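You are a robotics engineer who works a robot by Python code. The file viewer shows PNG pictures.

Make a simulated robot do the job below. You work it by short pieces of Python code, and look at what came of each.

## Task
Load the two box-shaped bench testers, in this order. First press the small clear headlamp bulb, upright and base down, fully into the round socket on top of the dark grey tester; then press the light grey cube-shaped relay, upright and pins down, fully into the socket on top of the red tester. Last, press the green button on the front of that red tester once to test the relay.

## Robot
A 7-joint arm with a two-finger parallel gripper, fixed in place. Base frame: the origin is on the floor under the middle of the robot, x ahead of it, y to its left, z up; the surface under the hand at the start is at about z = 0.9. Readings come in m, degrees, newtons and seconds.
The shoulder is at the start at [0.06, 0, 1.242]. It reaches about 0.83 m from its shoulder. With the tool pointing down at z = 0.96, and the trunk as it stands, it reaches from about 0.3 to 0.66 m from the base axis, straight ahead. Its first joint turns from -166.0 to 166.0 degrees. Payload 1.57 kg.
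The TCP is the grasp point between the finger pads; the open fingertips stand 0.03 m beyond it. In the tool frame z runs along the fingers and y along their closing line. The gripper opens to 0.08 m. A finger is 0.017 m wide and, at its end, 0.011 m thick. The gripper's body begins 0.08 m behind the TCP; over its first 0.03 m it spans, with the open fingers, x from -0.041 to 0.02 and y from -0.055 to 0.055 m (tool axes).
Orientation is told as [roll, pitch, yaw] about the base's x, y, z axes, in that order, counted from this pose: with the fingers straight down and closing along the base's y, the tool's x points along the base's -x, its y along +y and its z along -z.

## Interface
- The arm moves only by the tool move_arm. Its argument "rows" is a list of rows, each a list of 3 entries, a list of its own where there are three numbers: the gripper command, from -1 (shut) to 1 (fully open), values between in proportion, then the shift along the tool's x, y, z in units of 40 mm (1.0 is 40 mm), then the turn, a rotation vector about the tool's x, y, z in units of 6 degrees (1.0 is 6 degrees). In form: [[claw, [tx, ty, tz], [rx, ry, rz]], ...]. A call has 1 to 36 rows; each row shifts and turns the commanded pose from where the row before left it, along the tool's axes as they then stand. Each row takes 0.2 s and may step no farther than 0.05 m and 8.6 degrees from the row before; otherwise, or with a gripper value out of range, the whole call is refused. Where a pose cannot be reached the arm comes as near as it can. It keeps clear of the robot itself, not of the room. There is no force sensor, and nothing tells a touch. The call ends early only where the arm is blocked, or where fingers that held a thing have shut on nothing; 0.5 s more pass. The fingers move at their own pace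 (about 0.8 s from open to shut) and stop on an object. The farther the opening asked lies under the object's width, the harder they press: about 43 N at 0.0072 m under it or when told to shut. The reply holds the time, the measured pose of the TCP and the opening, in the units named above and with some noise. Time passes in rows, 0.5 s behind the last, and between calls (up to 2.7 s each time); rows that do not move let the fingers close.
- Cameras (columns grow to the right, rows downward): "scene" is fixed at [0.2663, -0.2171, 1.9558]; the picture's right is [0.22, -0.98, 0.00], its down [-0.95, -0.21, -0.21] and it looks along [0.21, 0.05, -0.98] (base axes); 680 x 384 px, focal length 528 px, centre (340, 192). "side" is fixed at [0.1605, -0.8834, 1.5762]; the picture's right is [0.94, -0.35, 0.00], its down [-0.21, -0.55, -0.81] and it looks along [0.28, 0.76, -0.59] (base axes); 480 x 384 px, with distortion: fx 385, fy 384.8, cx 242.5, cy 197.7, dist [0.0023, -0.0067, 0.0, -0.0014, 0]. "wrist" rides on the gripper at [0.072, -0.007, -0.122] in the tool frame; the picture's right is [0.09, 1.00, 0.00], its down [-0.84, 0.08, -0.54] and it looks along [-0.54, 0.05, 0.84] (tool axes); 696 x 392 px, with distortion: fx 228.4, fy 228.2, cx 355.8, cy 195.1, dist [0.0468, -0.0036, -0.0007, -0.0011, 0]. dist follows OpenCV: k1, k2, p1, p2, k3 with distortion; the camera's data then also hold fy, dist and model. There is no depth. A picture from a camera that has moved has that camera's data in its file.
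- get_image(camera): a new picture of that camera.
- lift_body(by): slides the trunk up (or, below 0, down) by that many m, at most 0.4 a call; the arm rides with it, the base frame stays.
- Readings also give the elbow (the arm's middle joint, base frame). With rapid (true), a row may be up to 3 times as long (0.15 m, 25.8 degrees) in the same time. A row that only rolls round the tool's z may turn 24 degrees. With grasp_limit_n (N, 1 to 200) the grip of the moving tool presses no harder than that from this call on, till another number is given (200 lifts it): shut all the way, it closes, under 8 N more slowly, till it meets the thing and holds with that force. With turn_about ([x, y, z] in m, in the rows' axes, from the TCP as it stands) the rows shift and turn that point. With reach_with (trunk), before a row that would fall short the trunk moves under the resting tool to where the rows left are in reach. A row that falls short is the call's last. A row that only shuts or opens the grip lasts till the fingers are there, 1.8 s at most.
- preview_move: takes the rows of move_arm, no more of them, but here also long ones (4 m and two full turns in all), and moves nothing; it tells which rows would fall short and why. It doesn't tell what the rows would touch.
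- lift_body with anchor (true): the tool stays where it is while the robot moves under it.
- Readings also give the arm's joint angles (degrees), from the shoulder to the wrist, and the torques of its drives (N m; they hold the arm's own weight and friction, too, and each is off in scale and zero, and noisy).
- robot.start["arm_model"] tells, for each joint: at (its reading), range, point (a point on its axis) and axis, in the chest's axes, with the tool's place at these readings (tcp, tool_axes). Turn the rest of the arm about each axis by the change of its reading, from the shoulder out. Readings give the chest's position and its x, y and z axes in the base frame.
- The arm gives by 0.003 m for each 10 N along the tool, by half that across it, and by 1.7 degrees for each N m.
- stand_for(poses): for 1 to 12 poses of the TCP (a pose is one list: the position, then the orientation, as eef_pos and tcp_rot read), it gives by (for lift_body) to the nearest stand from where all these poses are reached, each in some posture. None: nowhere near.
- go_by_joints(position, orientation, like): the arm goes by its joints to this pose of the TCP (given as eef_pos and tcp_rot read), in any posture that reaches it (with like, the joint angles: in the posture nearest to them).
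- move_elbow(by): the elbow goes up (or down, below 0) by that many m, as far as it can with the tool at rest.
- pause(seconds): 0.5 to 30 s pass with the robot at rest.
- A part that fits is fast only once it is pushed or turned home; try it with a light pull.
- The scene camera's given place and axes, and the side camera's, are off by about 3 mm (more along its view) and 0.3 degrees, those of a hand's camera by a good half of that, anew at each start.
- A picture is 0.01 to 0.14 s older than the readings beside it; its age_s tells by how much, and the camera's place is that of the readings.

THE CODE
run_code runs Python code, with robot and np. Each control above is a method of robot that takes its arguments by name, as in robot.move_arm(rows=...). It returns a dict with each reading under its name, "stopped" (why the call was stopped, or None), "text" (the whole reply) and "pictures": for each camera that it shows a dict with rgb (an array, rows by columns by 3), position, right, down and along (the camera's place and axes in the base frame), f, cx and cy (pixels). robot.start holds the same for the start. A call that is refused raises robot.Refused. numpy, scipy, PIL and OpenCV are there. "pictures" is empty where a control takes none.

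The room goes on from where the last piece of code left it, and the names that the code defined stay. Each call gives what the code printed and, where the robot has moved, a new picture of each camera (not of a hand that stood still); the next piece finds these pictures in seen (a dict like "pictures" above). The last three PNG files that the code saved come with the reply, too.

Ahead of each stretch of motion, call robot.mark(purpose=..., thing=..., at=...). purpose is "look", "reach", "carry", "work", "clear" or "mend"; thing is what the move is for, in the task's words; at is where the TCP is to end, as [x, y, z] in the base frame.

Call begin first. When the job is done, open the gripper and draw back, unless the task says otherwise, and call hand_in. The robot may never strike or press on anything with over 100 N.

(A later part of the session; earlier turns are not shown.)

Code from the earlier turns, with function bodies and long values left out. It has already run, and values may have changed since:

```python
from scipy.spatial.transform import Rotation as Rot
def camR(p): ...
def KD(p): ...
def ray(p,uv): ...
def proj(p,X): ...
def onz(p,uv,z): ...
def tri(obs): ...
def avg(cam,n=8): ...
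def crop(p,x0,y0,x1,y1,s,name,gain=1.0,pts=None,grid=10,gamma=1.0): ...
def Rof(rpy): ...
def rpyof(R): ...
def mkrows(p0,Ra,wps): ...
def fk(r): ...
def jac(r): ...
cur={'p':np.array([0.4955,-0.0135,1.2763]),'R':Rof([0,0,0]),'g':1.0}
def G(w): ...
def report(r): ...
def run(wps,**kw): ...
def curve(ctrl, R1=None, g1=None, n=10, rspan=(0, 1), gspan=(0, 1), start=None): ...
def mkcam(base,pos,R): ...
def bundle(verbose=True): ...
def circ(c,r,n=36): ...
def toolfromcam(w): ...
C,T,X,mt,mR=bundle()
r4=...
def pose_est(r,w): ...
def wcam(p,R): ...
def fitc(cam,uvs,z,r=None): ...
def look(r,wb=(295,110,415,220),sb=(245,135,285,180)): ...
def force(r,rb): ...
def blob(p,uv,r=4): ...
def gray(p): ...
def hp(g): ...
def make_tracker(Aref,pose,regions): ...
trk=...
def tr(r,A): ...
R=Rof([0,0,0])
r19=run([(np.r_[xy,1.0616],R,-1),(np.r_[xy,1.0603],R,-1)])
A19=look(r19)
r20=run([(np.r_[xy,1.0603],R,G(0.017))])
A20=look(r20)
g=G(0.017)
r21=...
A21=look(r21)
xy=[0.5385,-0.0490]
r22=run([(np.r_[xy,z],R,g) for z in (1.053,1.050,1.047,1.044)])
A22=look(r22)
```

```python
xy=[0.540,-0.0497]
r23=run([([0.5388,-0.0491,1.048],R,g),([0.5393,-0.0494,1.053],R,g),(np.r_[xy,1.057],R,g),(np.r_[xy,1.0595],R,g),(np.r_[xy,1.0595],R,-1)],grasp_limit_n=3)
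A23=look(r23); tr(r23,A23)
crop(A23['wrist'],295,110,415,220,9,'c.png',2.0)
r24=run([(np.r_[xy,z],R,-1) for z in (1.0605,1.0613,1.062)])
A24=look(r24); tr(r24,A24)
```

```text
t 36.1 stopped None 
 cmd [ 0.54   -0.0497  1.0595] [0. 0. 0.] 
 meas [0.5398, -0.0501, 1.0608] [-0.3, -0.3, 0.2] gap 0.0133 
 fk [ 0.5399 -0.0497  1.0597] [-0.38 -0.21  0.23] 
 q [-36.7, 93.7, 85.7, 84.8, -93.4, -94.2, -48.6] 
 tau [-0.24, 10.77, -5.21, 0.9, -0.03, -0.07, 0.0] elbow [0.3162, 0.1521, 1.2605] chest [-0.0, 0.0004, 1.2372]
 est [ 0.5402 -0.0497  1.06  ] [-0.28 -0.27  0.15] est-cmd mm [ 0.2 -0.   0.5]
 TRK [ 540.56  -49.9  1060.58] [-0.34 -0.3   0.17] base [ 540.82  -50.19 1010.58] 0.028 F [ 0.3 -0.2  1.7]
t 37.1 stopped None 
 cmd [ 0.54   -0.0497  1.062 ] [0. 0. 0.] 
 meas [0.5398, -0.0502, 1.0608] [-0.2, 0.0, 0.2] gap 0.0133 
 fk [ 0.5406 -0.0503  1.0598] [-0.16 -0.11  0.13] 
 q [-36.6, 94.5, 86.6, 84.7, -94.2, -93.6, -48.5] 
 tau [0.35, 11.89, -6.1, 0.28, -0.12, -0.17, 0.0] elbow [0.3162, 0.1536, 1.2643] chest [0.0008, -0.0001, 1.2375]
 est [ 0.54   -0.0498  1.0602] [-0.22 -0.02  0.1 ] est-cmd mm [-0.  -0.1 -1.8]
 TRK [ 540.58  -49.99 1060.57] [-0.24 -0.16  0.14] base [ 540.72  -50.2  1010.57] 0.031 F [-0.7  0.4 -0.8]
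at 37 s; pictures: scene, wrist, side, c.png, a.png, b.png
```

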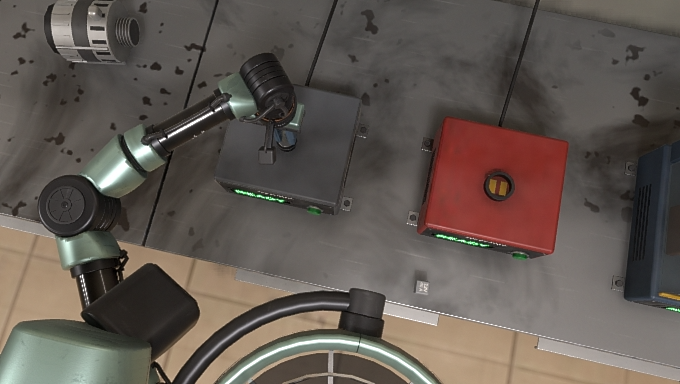

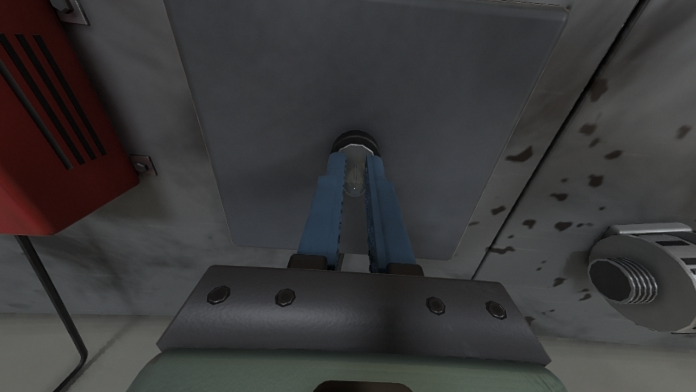

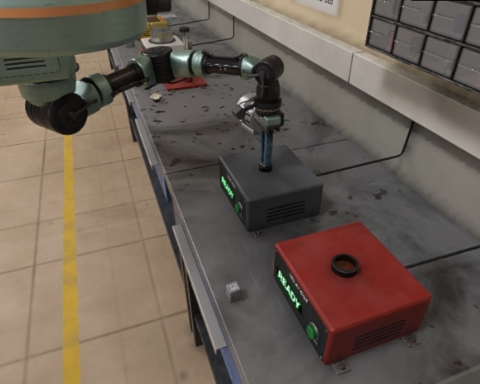

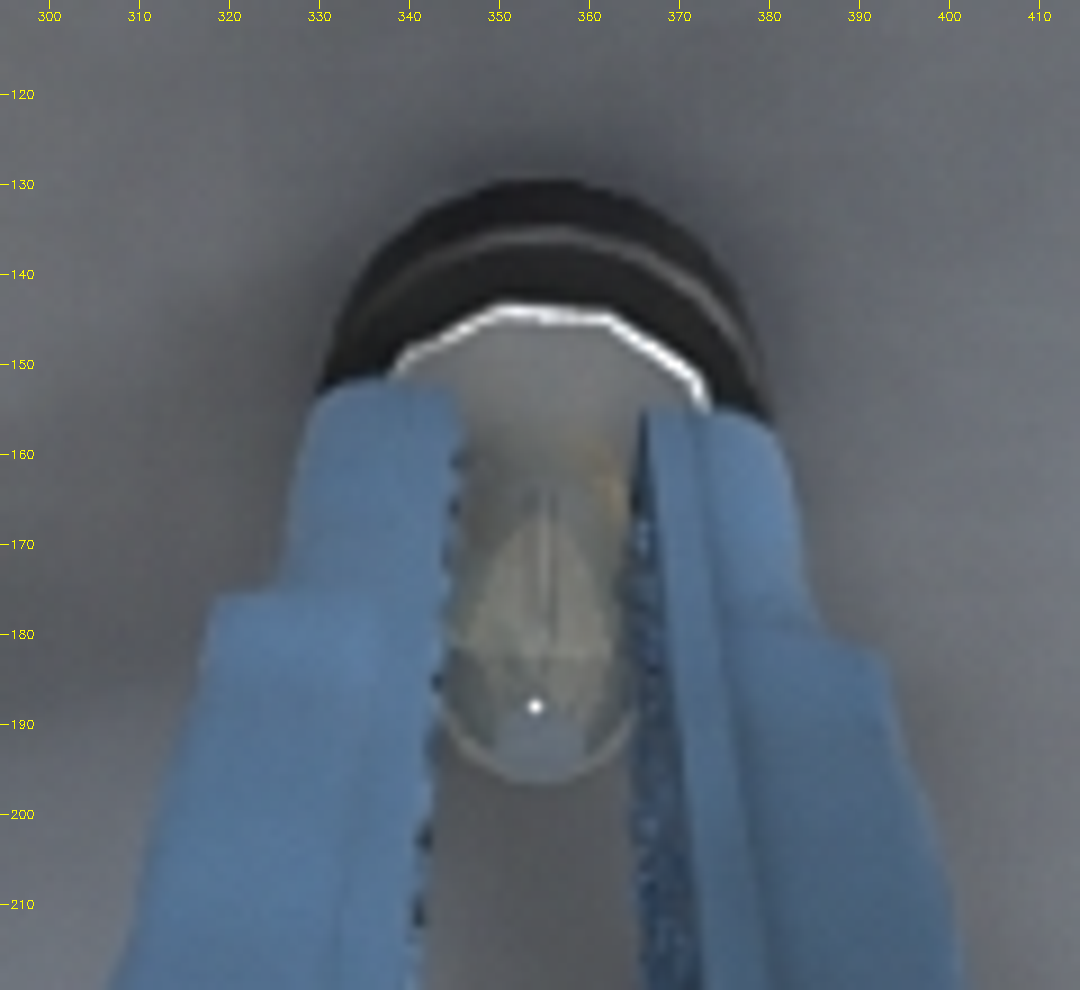

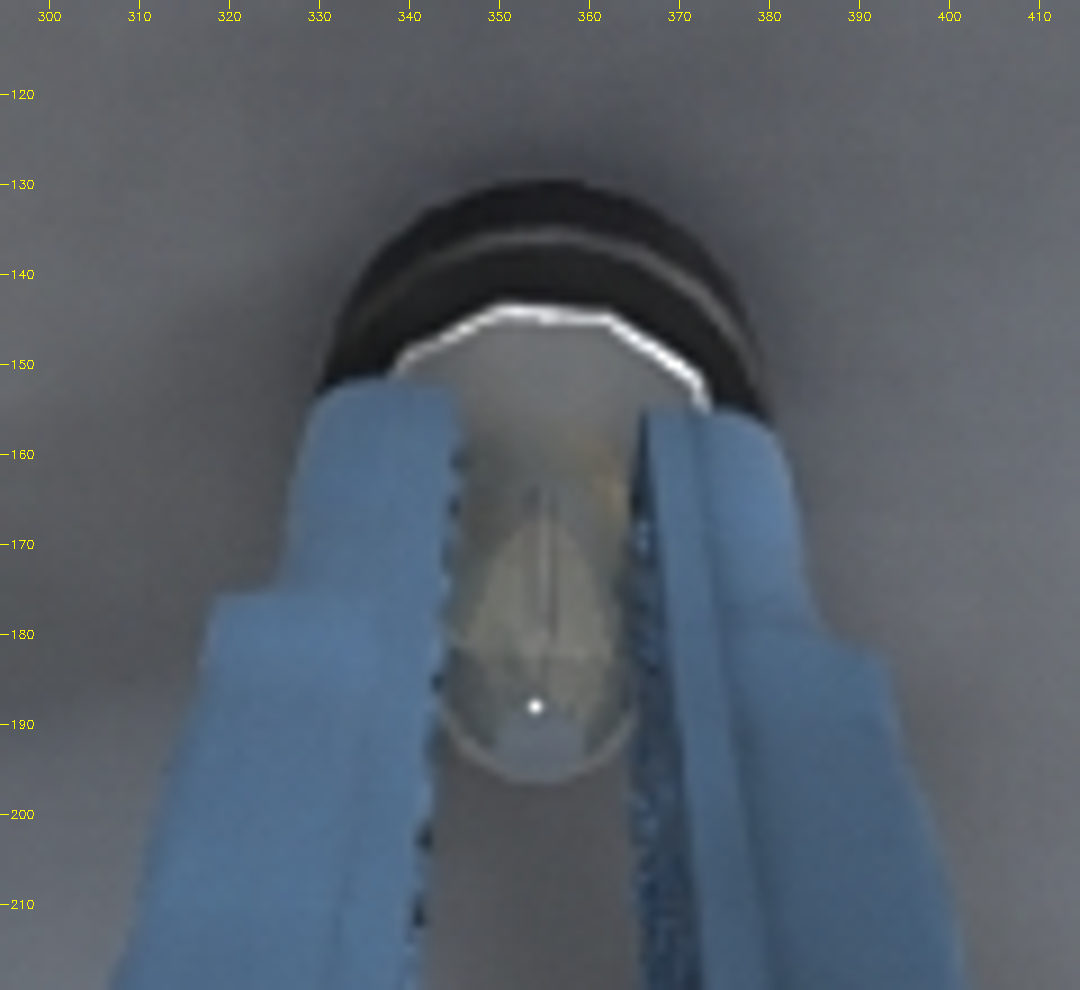

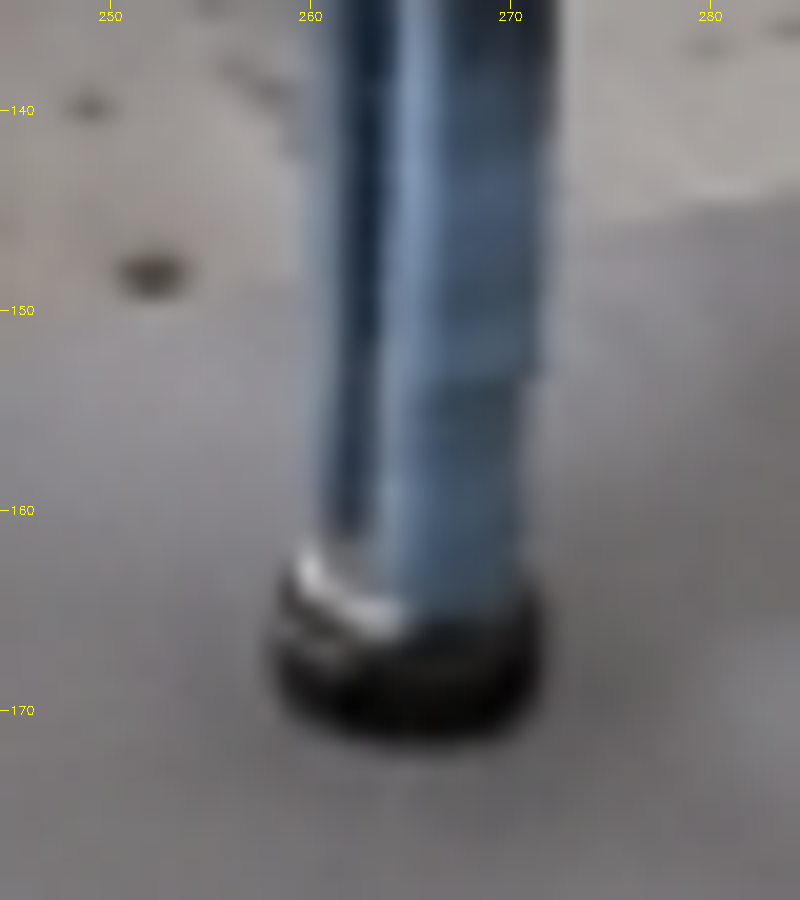

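```python
for z in (1.0628,1.0636):
    r25=run([(np.r_[xy,z],R,-1)])
    A25=look(r25); tr(r25,A25)
    p,_,_=trk(A25['wrist'],pose_est(r25,A25['wrist']))
    if p[2]>1.0612 or force(r25,r4)[2]<-3: break
```

```text
t 37.8 stopped None 
 cmd [ 0.54   -0.0497  1.0628] [0. 0. 0.] 
 meas [0.5401, -0.0495, 1.0621] [-0.2, 0.0, 0.2] gap 0.0133 
 fk [ 0.5415 -0.0501  1.0605] [-0.19 -0.1   0.12] 
 q [-36.5, 94.5, 86.5, 84.4, -94.2, -93.7, -48.3] 
 tau [0.41, 11.36, -5.92, 0.1, -0.04, -0.1, 0.02] elbow [0.3162, 0.1536, 1.2643] chest [0.0008, -0.0001, 1.2375]
 est [ 0.5412 -0.0496  1.0614] [-0.18 -0.02  0.14] est-cmd mm [ 1.2  0.1 -1.4]
 TRK [ 541.29  -49.79 1061.83] [-0.23 -0.14  0.12] base [ 541.42  -49.99 1011.83] 0.035 F [-1.5  0.6  0.5]
at 38 s; pictures: scene, wrist, side, a.png, b.png
```

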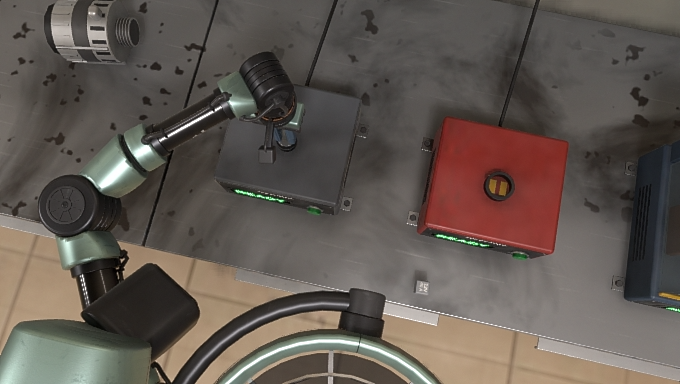

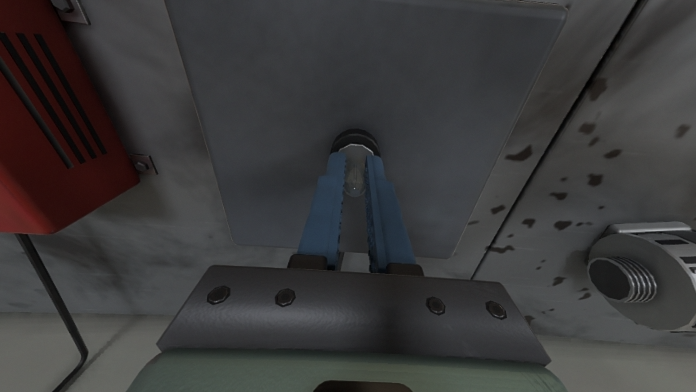

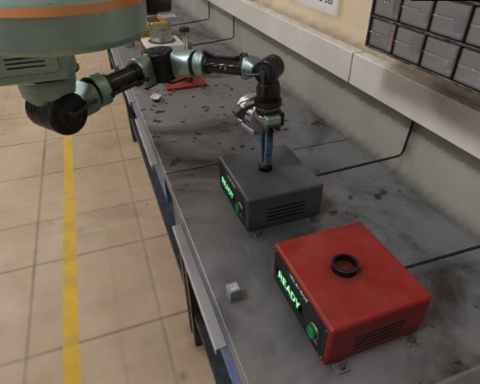

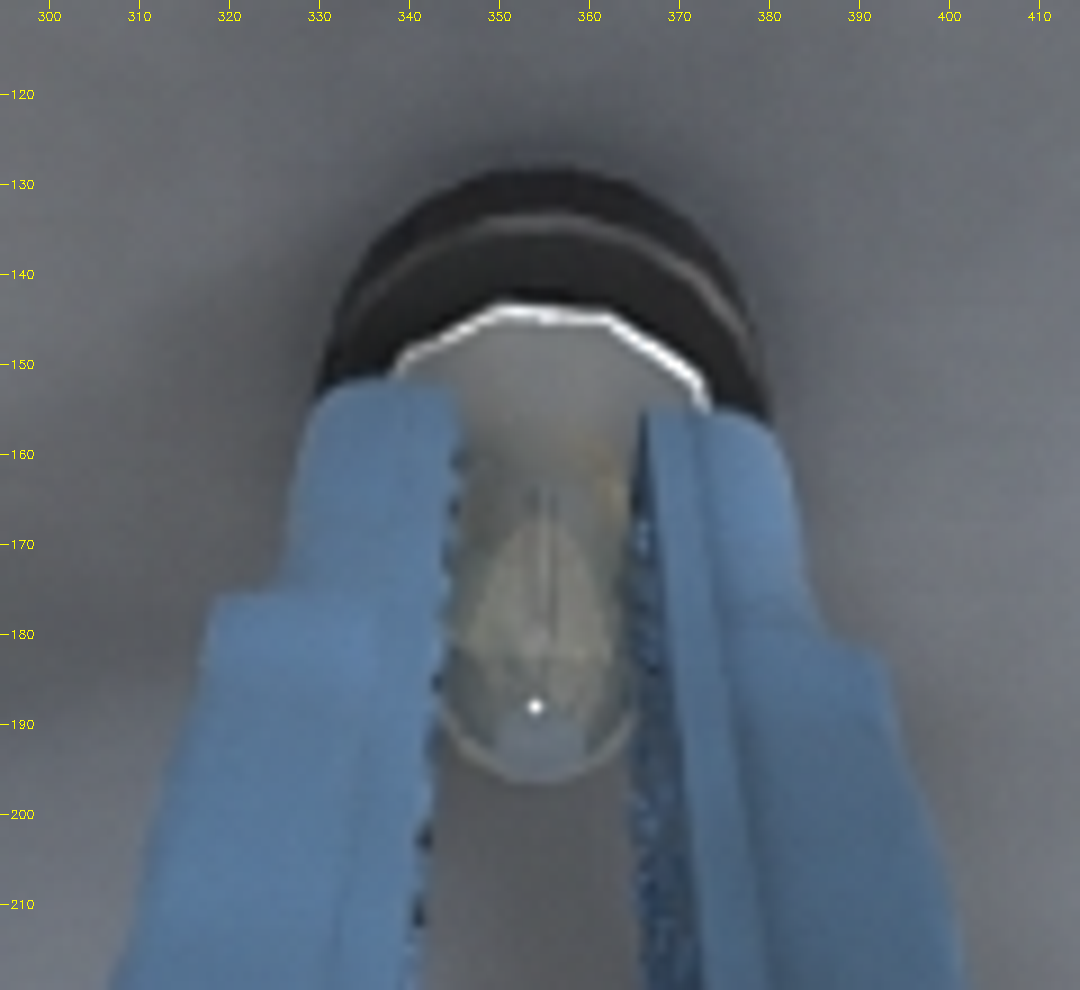

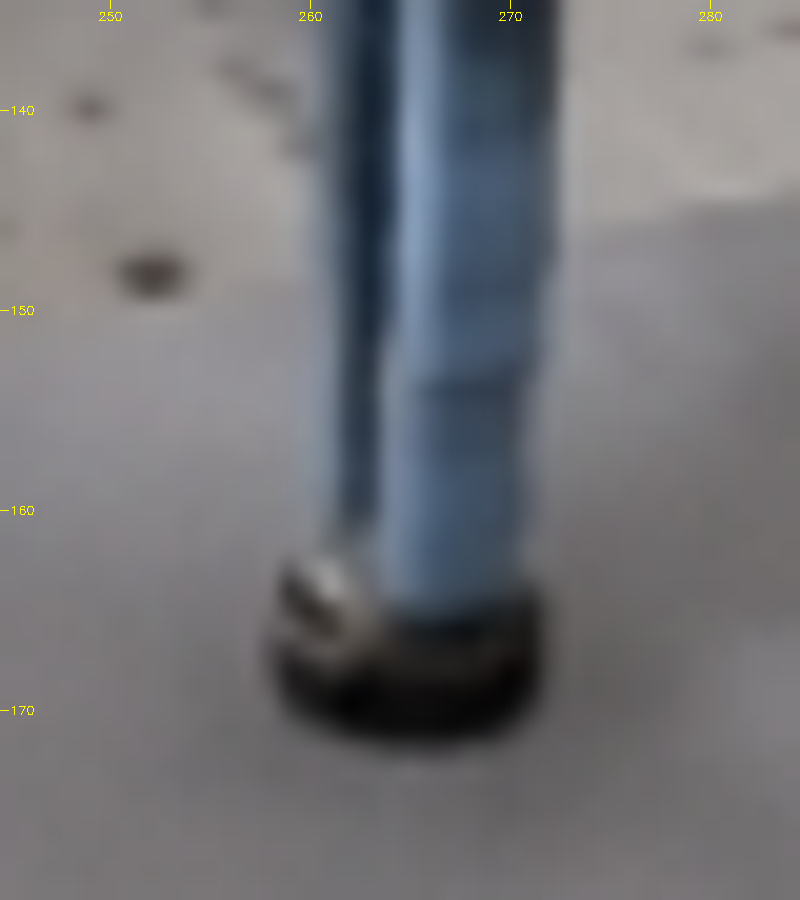

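```python
robot.mark(purpose='mend',thing='headlamp bulb',at=[0.54,-0.05,1.060])
R=Rof([0.15,0.05,0]); xy=[0.539,-0.0499]
W=curve([np.r_[xy,1.115]],R1=R,n=4)+[(np.r_[xy,z],R,-1) for z in (1.115,1.108,1.095,1.083,1.075,1.069,1.065,1.063)]
r26=run(W,grasp_limit_n=12)
A26=look(r26); tr(r26,A26)
```

```text
t 40.5 stopped None 
 cmd [ 0.539  -0.0499  1.063 ] [ 0.15  0.05 -0.  ] 
 meas [0.5395, -0.0506, 1.062] [-0.2, 0.0, 0.1] gap 0.0127 
 fk [ 0.5404 -0.0494  1.0638] [-0.21 -0.17  0.18] 
 q [-36.6, 94.3, 85.7, 84.6, -93.9, -94.4, -48.5] 
 tau [-0.53, 11.07, -6.1, 0.86, 0.0, 0.02, -0.05] elbow [0.3181, 0.151, 1.2632] chest [0.0004, 0.0005, 1.2376]
 est [ 0.5397 -0.0501  1.063 ] [-0.12  0.04  0.02] est-cmd mm [ 0.7 -0.2 -0. ]
 TRK [ 540.16  -50.07 1063.42] [-0.23 -0.12  0.08] base [ 540.27  -50.28 1013.42] 0.032 F [ 0.1 -0.2  0.1]
at 41 s; pictures: scene, wrist, side, a.png, b.png
```

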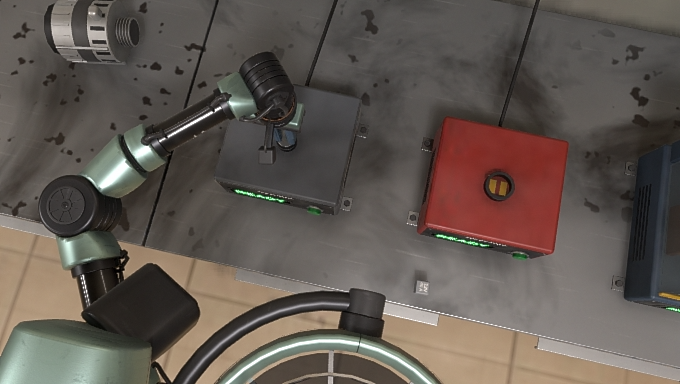

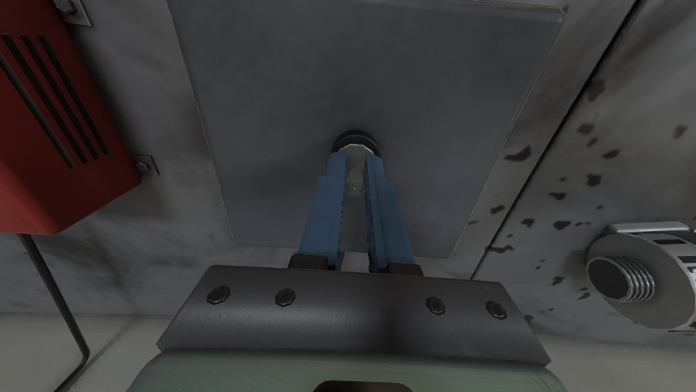

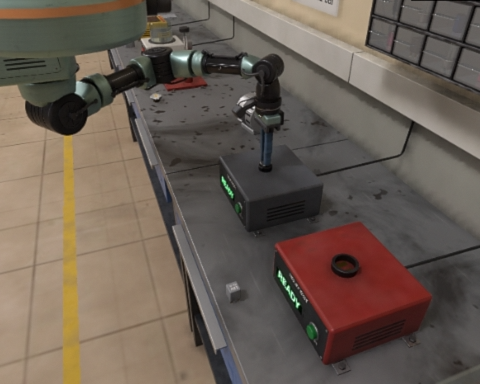

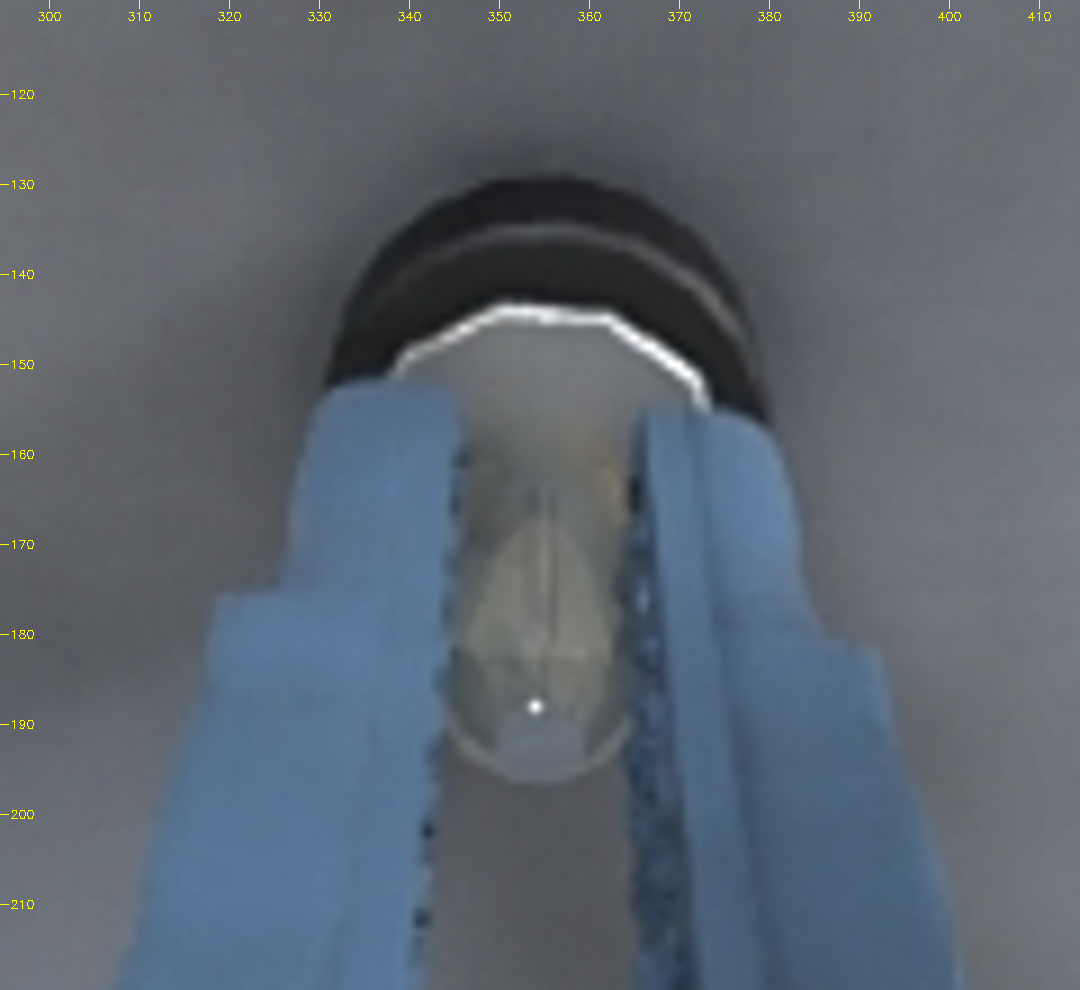

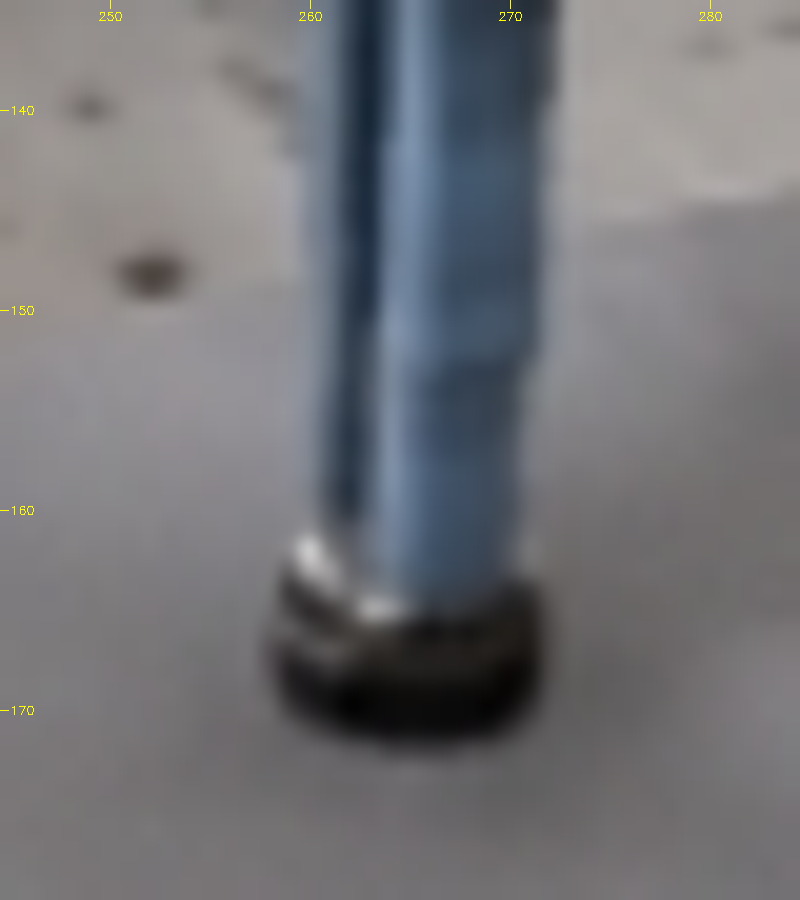

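```python
robot.mark(purpose='work',thing='headlamp bulb',at=[0.54,-0.05,1.060])
r27=run([(np.r_[xy,z],R,-1) for z in (1.060,1.056,1.052,1.048,1.0445)])
A27=look(r27); tr(r27,A27)
robot.mark(purpose='clear',thing='headlamp bulb',at=[0.54,-0.05,1.11])
r28=run([(np.r_[xy,z],R,-1) for z in (1.049,1.054,1.0575,1.059)]+[(np.r_[xy,1.059],R,G(0.02))])
A28=look(r28); tr(r28,A28)
for uvs in ([(331.6,6),(332.2,38)],[(363.8,8),(362.3,39)],[(336,42),(358,42.7)],[(336,2.6),(360,4.6)]):
    a,b=[onz(C['w1'],u,0.935) for u in uvs]; print(a.round(4),b.round(4),np.degrees(np.arctan2(b[1]-a[1],b[0]-a[0])).round(1))
for uvs in ([(306,2),(307.7,24)],[(363.3,2),(362.2,26)],[(317,32.8),(355,34.8)]):
    a,b=[onz(C['w2'],u,0.935) for u in uvs]; print(a.round(4),b.round(4),np.degrees(np.arctan2(b[1]-a[1],b[0]-a[0])).round(1))
```

```text
t 41.7 stopped None 
 cmd [ 0.539  -0.0499  1.0445] [ 0.15  0.05 -0.  ] 
 meas [0.5388, -0.0502, 1.0599] [-0.2, -0.8, 0.1] gap 0.0128 
 fk [ 0.5395 -0.0517  1.0594] [-0.25 -0.74  0.18] 
 q [-36.6, 94.1, 86.6, 84.9, -93.5, -93.2, -48.7] 
 tau [1.88, -0.4, 3.75, 1.44, -0.16, 0.89, -0.1] elbow [0.3194, 0.1531, 1.2622] chest [-0.0022, -0.0006, 1.238]
 est [ 0.5388 -0.0506  1.0598] [-0.19 -0.77  0.08] est-cmd mm [-0.2 -0.7 15.3]
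 TRK [ 539.66  -49.9  1060.17] [-0.27 -0.73  0.13] base [ 540.29  -50.14 1010.17] 0.034 F [-3.1  4.3 32.9]
t 43.0 stopped None 
 cmd [ 0.539  -0.0499  1.059 ] [ 0.15  0.05 -0.  ] 
 meas [0.5393, -0.0509, 1.0596] [-0.1, -0.3, 0.3] gap 0.0196 
 fk [ 0.5393 -0.0504  1.0609] [-0.09 -0.31  0.24] 
 q [-36.5, 94.2, 86.3, 84.9, -93.7, -93.8, -48.9] 
 tau [0.42, 9.82, -4.53, 0.6, -0.1, 0.16, 0.01] elbow [0.3157, 0.1517, 1.2616] chest [-0.0005, 0.001, 1.2386]
 est [ 0.5394 -0.0507  1.0603] [-0.06 -0.28  0.21] est-cmd mm [ 0.4 -0.8  1.3]
 TRK [ 540.11  -50.78 1060.47] [-0.11 -0.34  0.18] base [ 540.41  -50.88 1010.47] 0.04 F [-1.2  1.   4.8]
[ 0.3269 -0.3716  0.935 ] [ 0.3468 -0.3705  0.935 ] 3.1
[ 0.3256 -0.3463  0.935 ] [ 0.345  -0.3454  0.935 ] 2.8
[ 0.3492 -0.3672  0.935 ] [ 0.3479 -0.3487  0.935 ] 94.1
[ 0.3246 -0.3682  0.935 ] [ 0.3239 -0.3495  0.935 ] 92.0
[ 0.3391 -0.3717  0.935 ] [ 0.3468 -0.3712  0.935 ] 3.8
[ 0.3365 -0.346   0.935 ] [ 0.3449 -0.3456  0.935 ] 3.0
[ 0.3496 -0.3668  0.935 ] [ 0.3485 -0.3487  0.935 ] 93.4
at 43 s; pictures: scene, wrist, side, a.png, b.png
```

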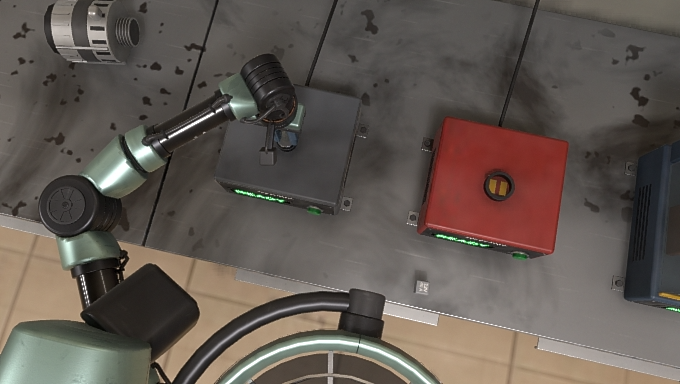

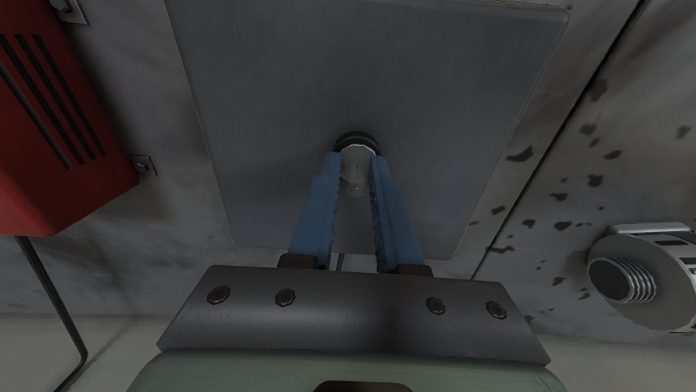

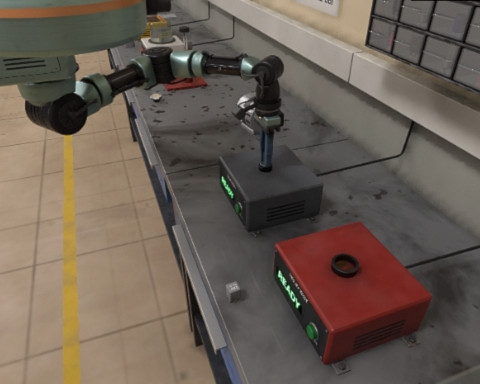

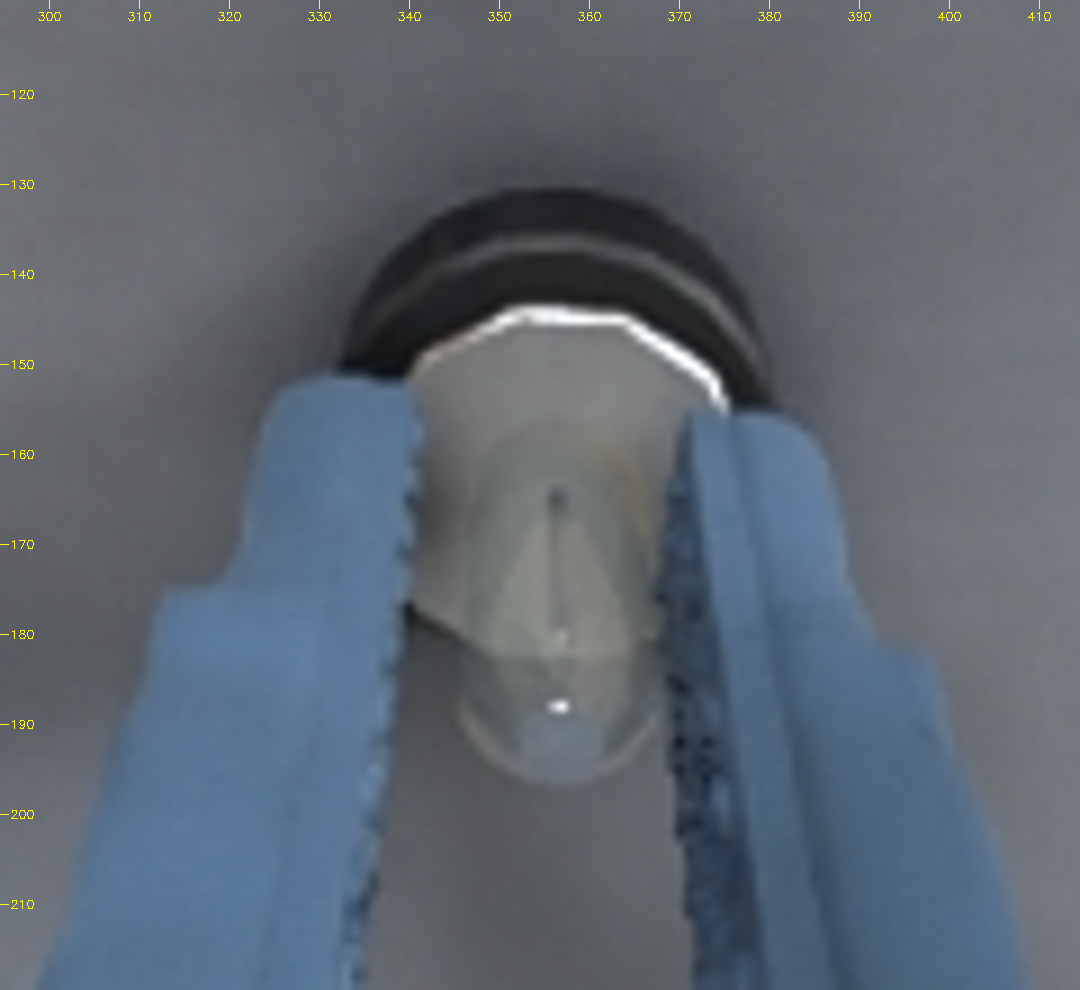

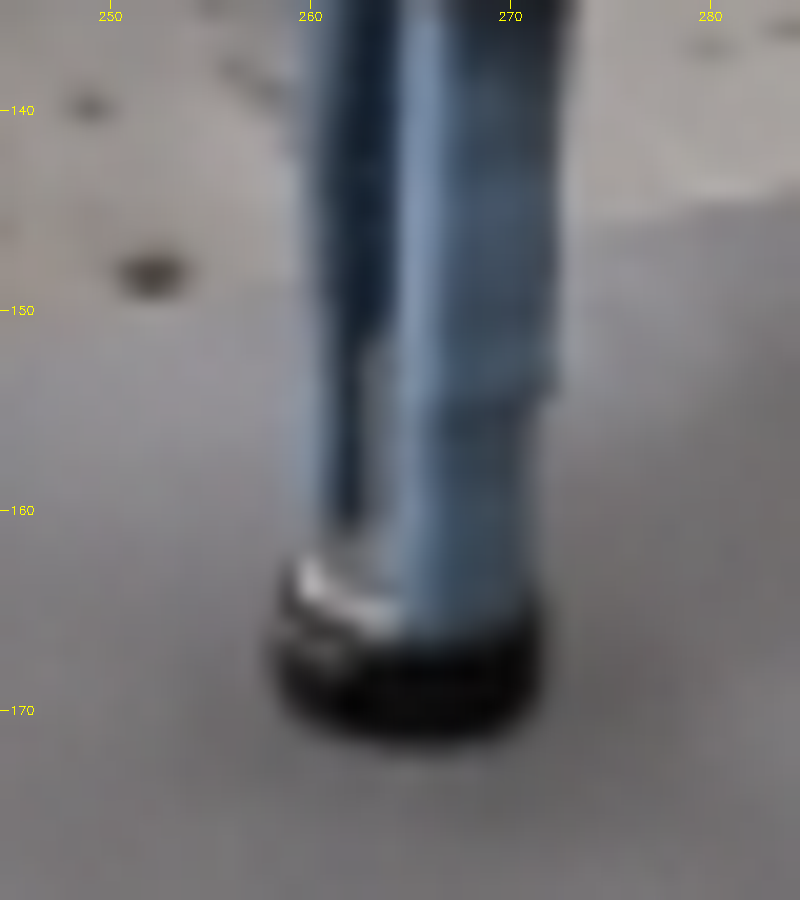

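```python
robot.mark(purpose='clear',thing='headlamp bulb',at=[0.539,-0.05,1.115])
r29=run([(np.r_[xy,1.064],R,G(0.026)),(np.r_[xy,1.08],R,G(0.04)),(np.r_[xy,1.102],R,G(0.05)),([0.537,-0.051,1.115],R,G(0.05))])
A29=look(r29,wb=(310,95,400,175)); crop(A29['wrist'],310,95,400,175,11,'c.png',2.0)
TH=32
Rr=Rof([0,-TH,3.2]); Rs=Rof([0,-TH,0])
Gp=np.array([0.3364,-0.3584,0.9285]); tcp_g=Gp-0.024*Rr[:,2]; print(tcp_g)
hov=tcp_g+np.array([-0.012,0,0.042])
W=curve([[0.44,-0.13,1.16],hov+[-0.03,0.0,0.11],hov],R1=Rr,n=15,rspan=(0.08,0.9))
print([ (q+0.034*Rq[:,2]).round(3).tolist() for q,Rq,_ in W])
pv=robot.preview_move(rows=mkrows(cur['p'],cur['R'],W+[(tcp_g,Rr,0),(tcp_g+[0,0,0.15],Rr,0),(np.array([0.54,-0.45,1.08])-0.024*Rs[:,2],Rs,0),(np.array([0.54,-0.45,1.02])-0.024*Rs[:,2],Rs,0)]))['text'];print(pv)
if pv.startswith('every'):
    robot.mark(purpose='reach',thing='relay',at=[float(v) for v in tcp_g])
    r30=run(W)
    A30=look(r30,wb=(295,80,415,190),sb=(195,235,270,310))
```

```text
t 44.2 stopped None 
 cmd [ 0.537 -0.051  1.115] [ 0.15  0.05 -0.  ] 
 meas [0.5397, -0.0518, 1.1131] [0.0, 0.3, 0.2] gap 0.0497 
 fk [ 0.5386 -0.0512  1.1158] [-0.21  0.17  0.22] 
 q [-35.5, 99.3, 82.4, 81.9, -98.5, -98.7, -47.9] 
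 tau [0.43, 11.38, -6.02, -0.24, -0.09, -0.09, 0.0] elbow [0.3188, 0.1493, 1.2872] chest [-0.0001, 0.0009, 1.2385]
 est [ 0.539  -0.0514  1.1144] [-0.05  0.26  0.18] est-cmd mm [ 2.  -0.4 -0.6]
[ 0.32370177 -0.35910994  0.94885315]
[[0.533, -0.054, 1.083], [0.523, -0.063, 1.087], [0.507, -0.079, 1.091], [0.487, -0.101, 1.095], [0.463, -0.129, 1.096], [0.438, -0.162, 1.094], [0.412, -0.198, 1.089], [0.387, -0.234, 1.079], [0.365, -0.27, 1.065], [0.346, -0.302, 1.047], [0.333, -0.329, 1.026], [0.327, -0.347, 1.003], [0.326, -0.356, 0.981], [0.329, -0.358, 0.967], [0.33, -0.358, 0.962]]
every row is in reach
t 47.7 stopped None 
 cmd [ 0.3117 -0.3591  0.9909] [  0.  -32.    3.2] 
 meas [0.3136, -0.3619, 0.9907] [-0.2, -32.0, 3.6] gap 0.0497 
 fk [ 0.3126 -0.3618  0.9922] [ -0.25 -32.01   3.61] 
 q [18.3, 100.7, 107.9, 109.6, -70.0, -90.9, -133.2] 
 tau [-0.23, 9.91, -5.72, 0.48, 0.42, -0.34, 0.02] elbow [0.3314, -0.123, 1.2861] chest [-0.0001, -0.0005, 1.2382]
 est [ 0.3128 -0.3615  0.9912] [ -0.17 -31.97   3.54] est-cmd mm [ 1.1 -2.4  0.4]
at 48 s; pictures: scene, wrist, side, c.png, a.png, b.png
```

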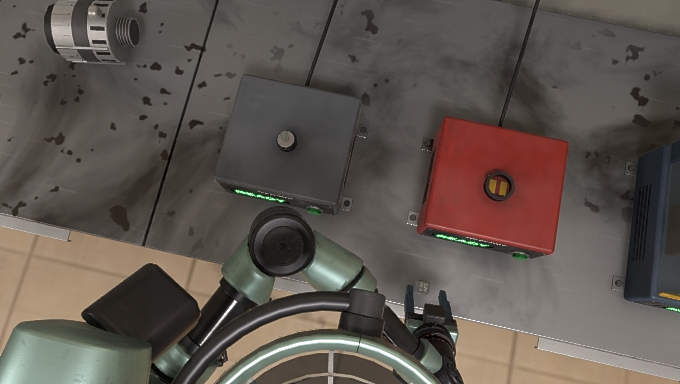

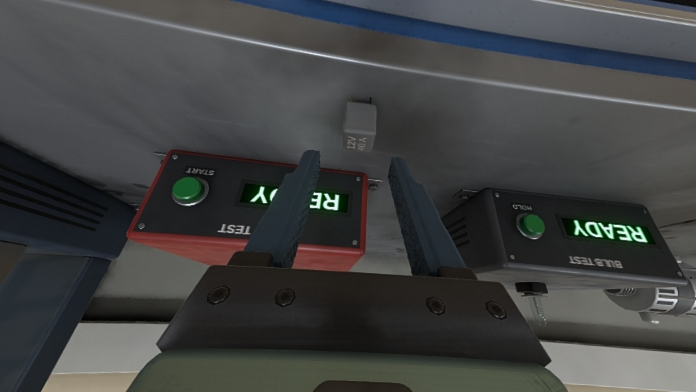

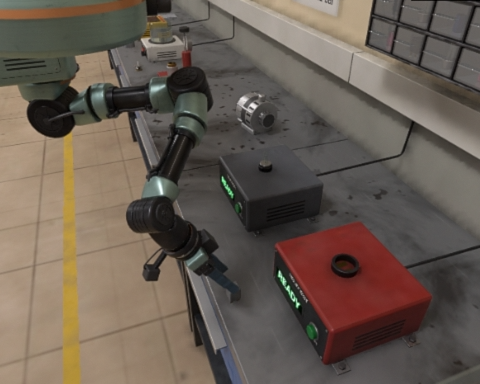

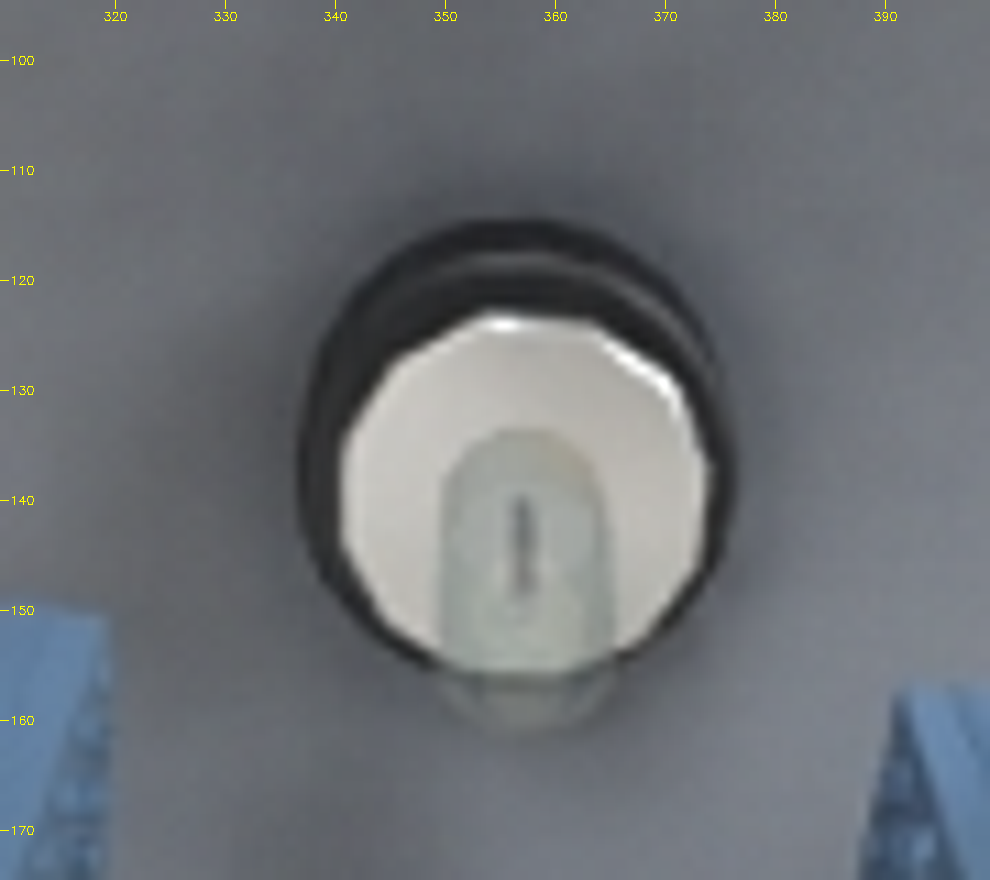

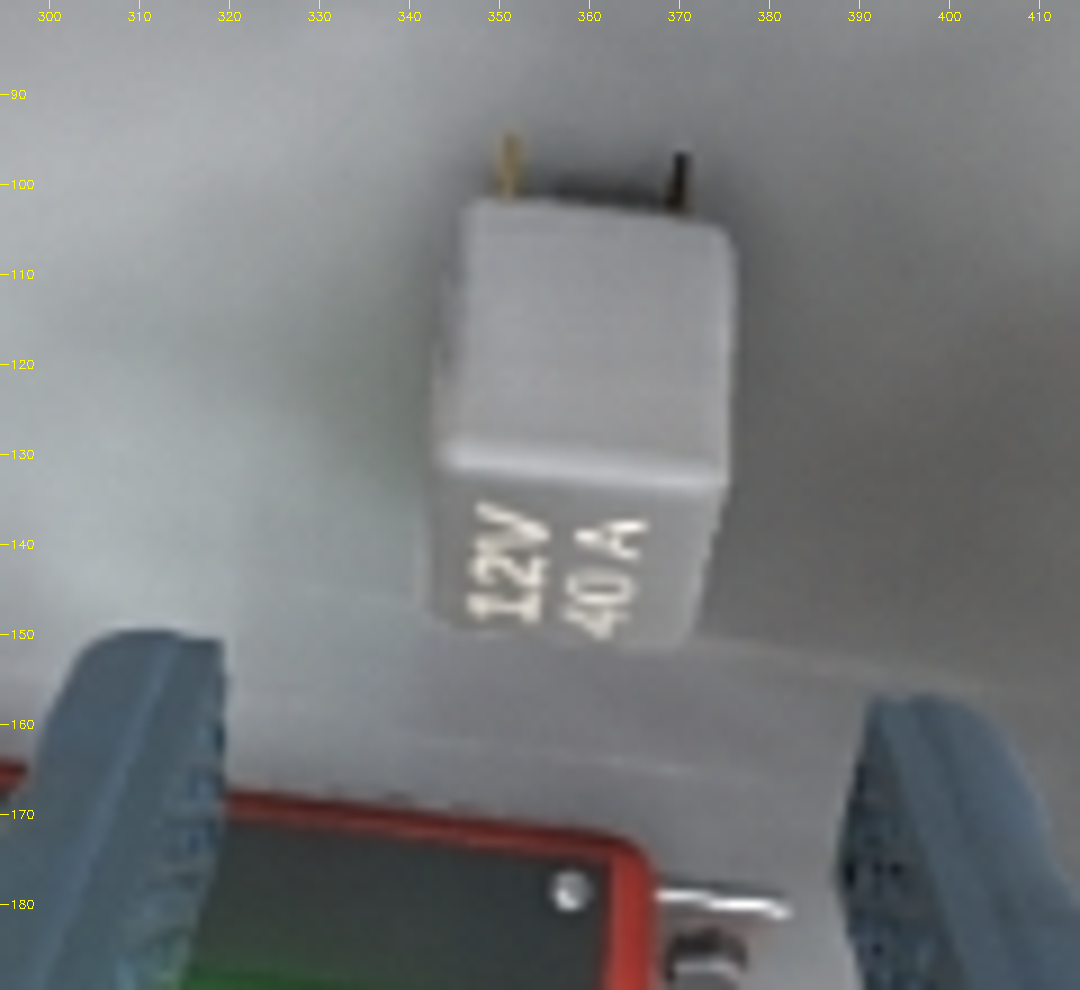

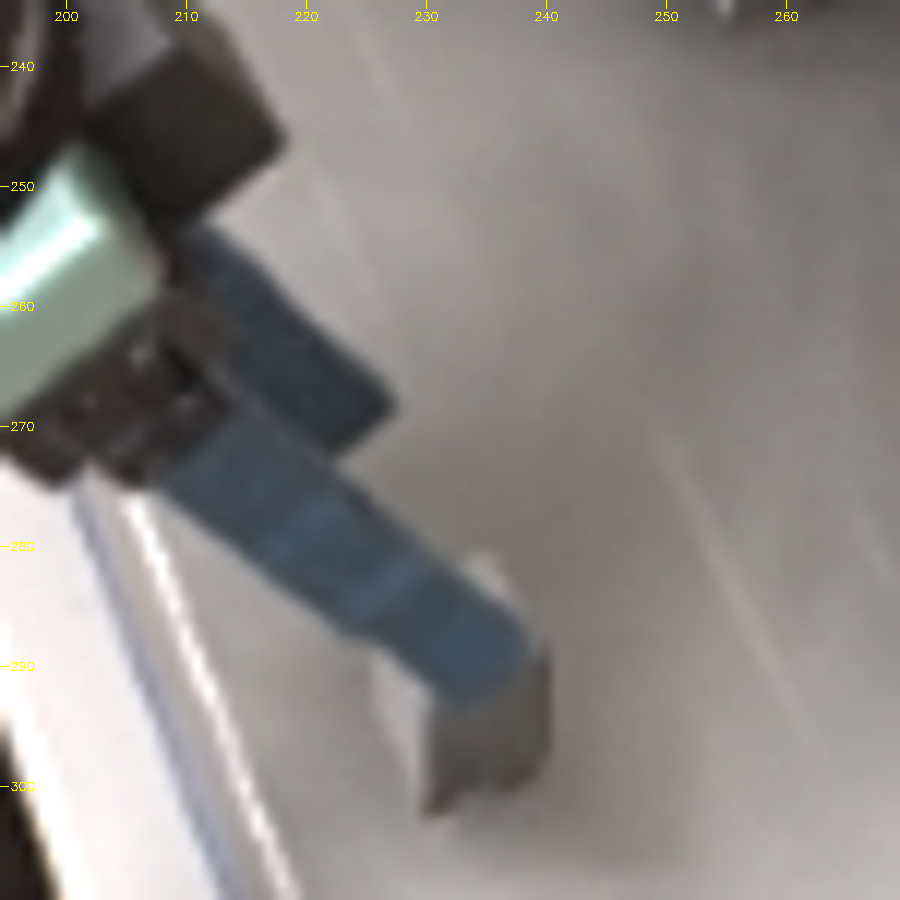

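```python
p30,R30=pose_est(r30,A30['wrist']);c30=wcam(p30,R30)
def box(c,yaw,z0,z1,h=0.0125):
    Rz=Rot.from_euler('z',yaw,degrees=True).as_matrix();o=[]
    cs=[Rz@[sx*h,sy*h,0] for sx,sy in((1,1),(1,-1),(-1,-1),(-1,1))]
    for i in range(4):
        for t in np.linspace(0,1,8):
            e=cs[i]*(1-t)+cs[(i+1)%4]*t
            o+= [np.r_[c[:2],z0]+e,np.r_[c[:2],z1]+e,np.r_[c[:2],z0+(z1-z0)*t]+cs[i]]
    return np.array(o)
crop(A30['wrist'],325,85,395,160,13,'a.png',2.0,pts=proj(c30,box(Gp,3.2,0.910,0.937)))
print('pins',onz(c30,(351.5,94.3),0.9),onz(c30,(370.3,96.5),0.9))
g=np.array([0.54,-0.05,1.022])
crop(A30['wrist'],505,272,565,335,15,'b.png',2.5,pts=proj(c30,np.r_[circ(g,0.0192),circ(g+[0,0,0.0047],0.0154),circ(g+[0,0,0.041],0.003,8)]))
b=X['rbtn'];a=np.linspace(0,6.283,36)
crop(A30['wrist'],120,140,250,250,8,'c.png',2.0,pts=proj(c30,np.r_[b+0.0135*np.c_[0*a,np.cos(a),np.sin(a)],[b],[X['scrRR']]]))
```

```text
pins [ 0.32605138 -0.36708768  0.9       ] [ 0.32532502 -0.35139255  0.9       ]
at 48 s; pictures: a.png, b.png, c.png
```

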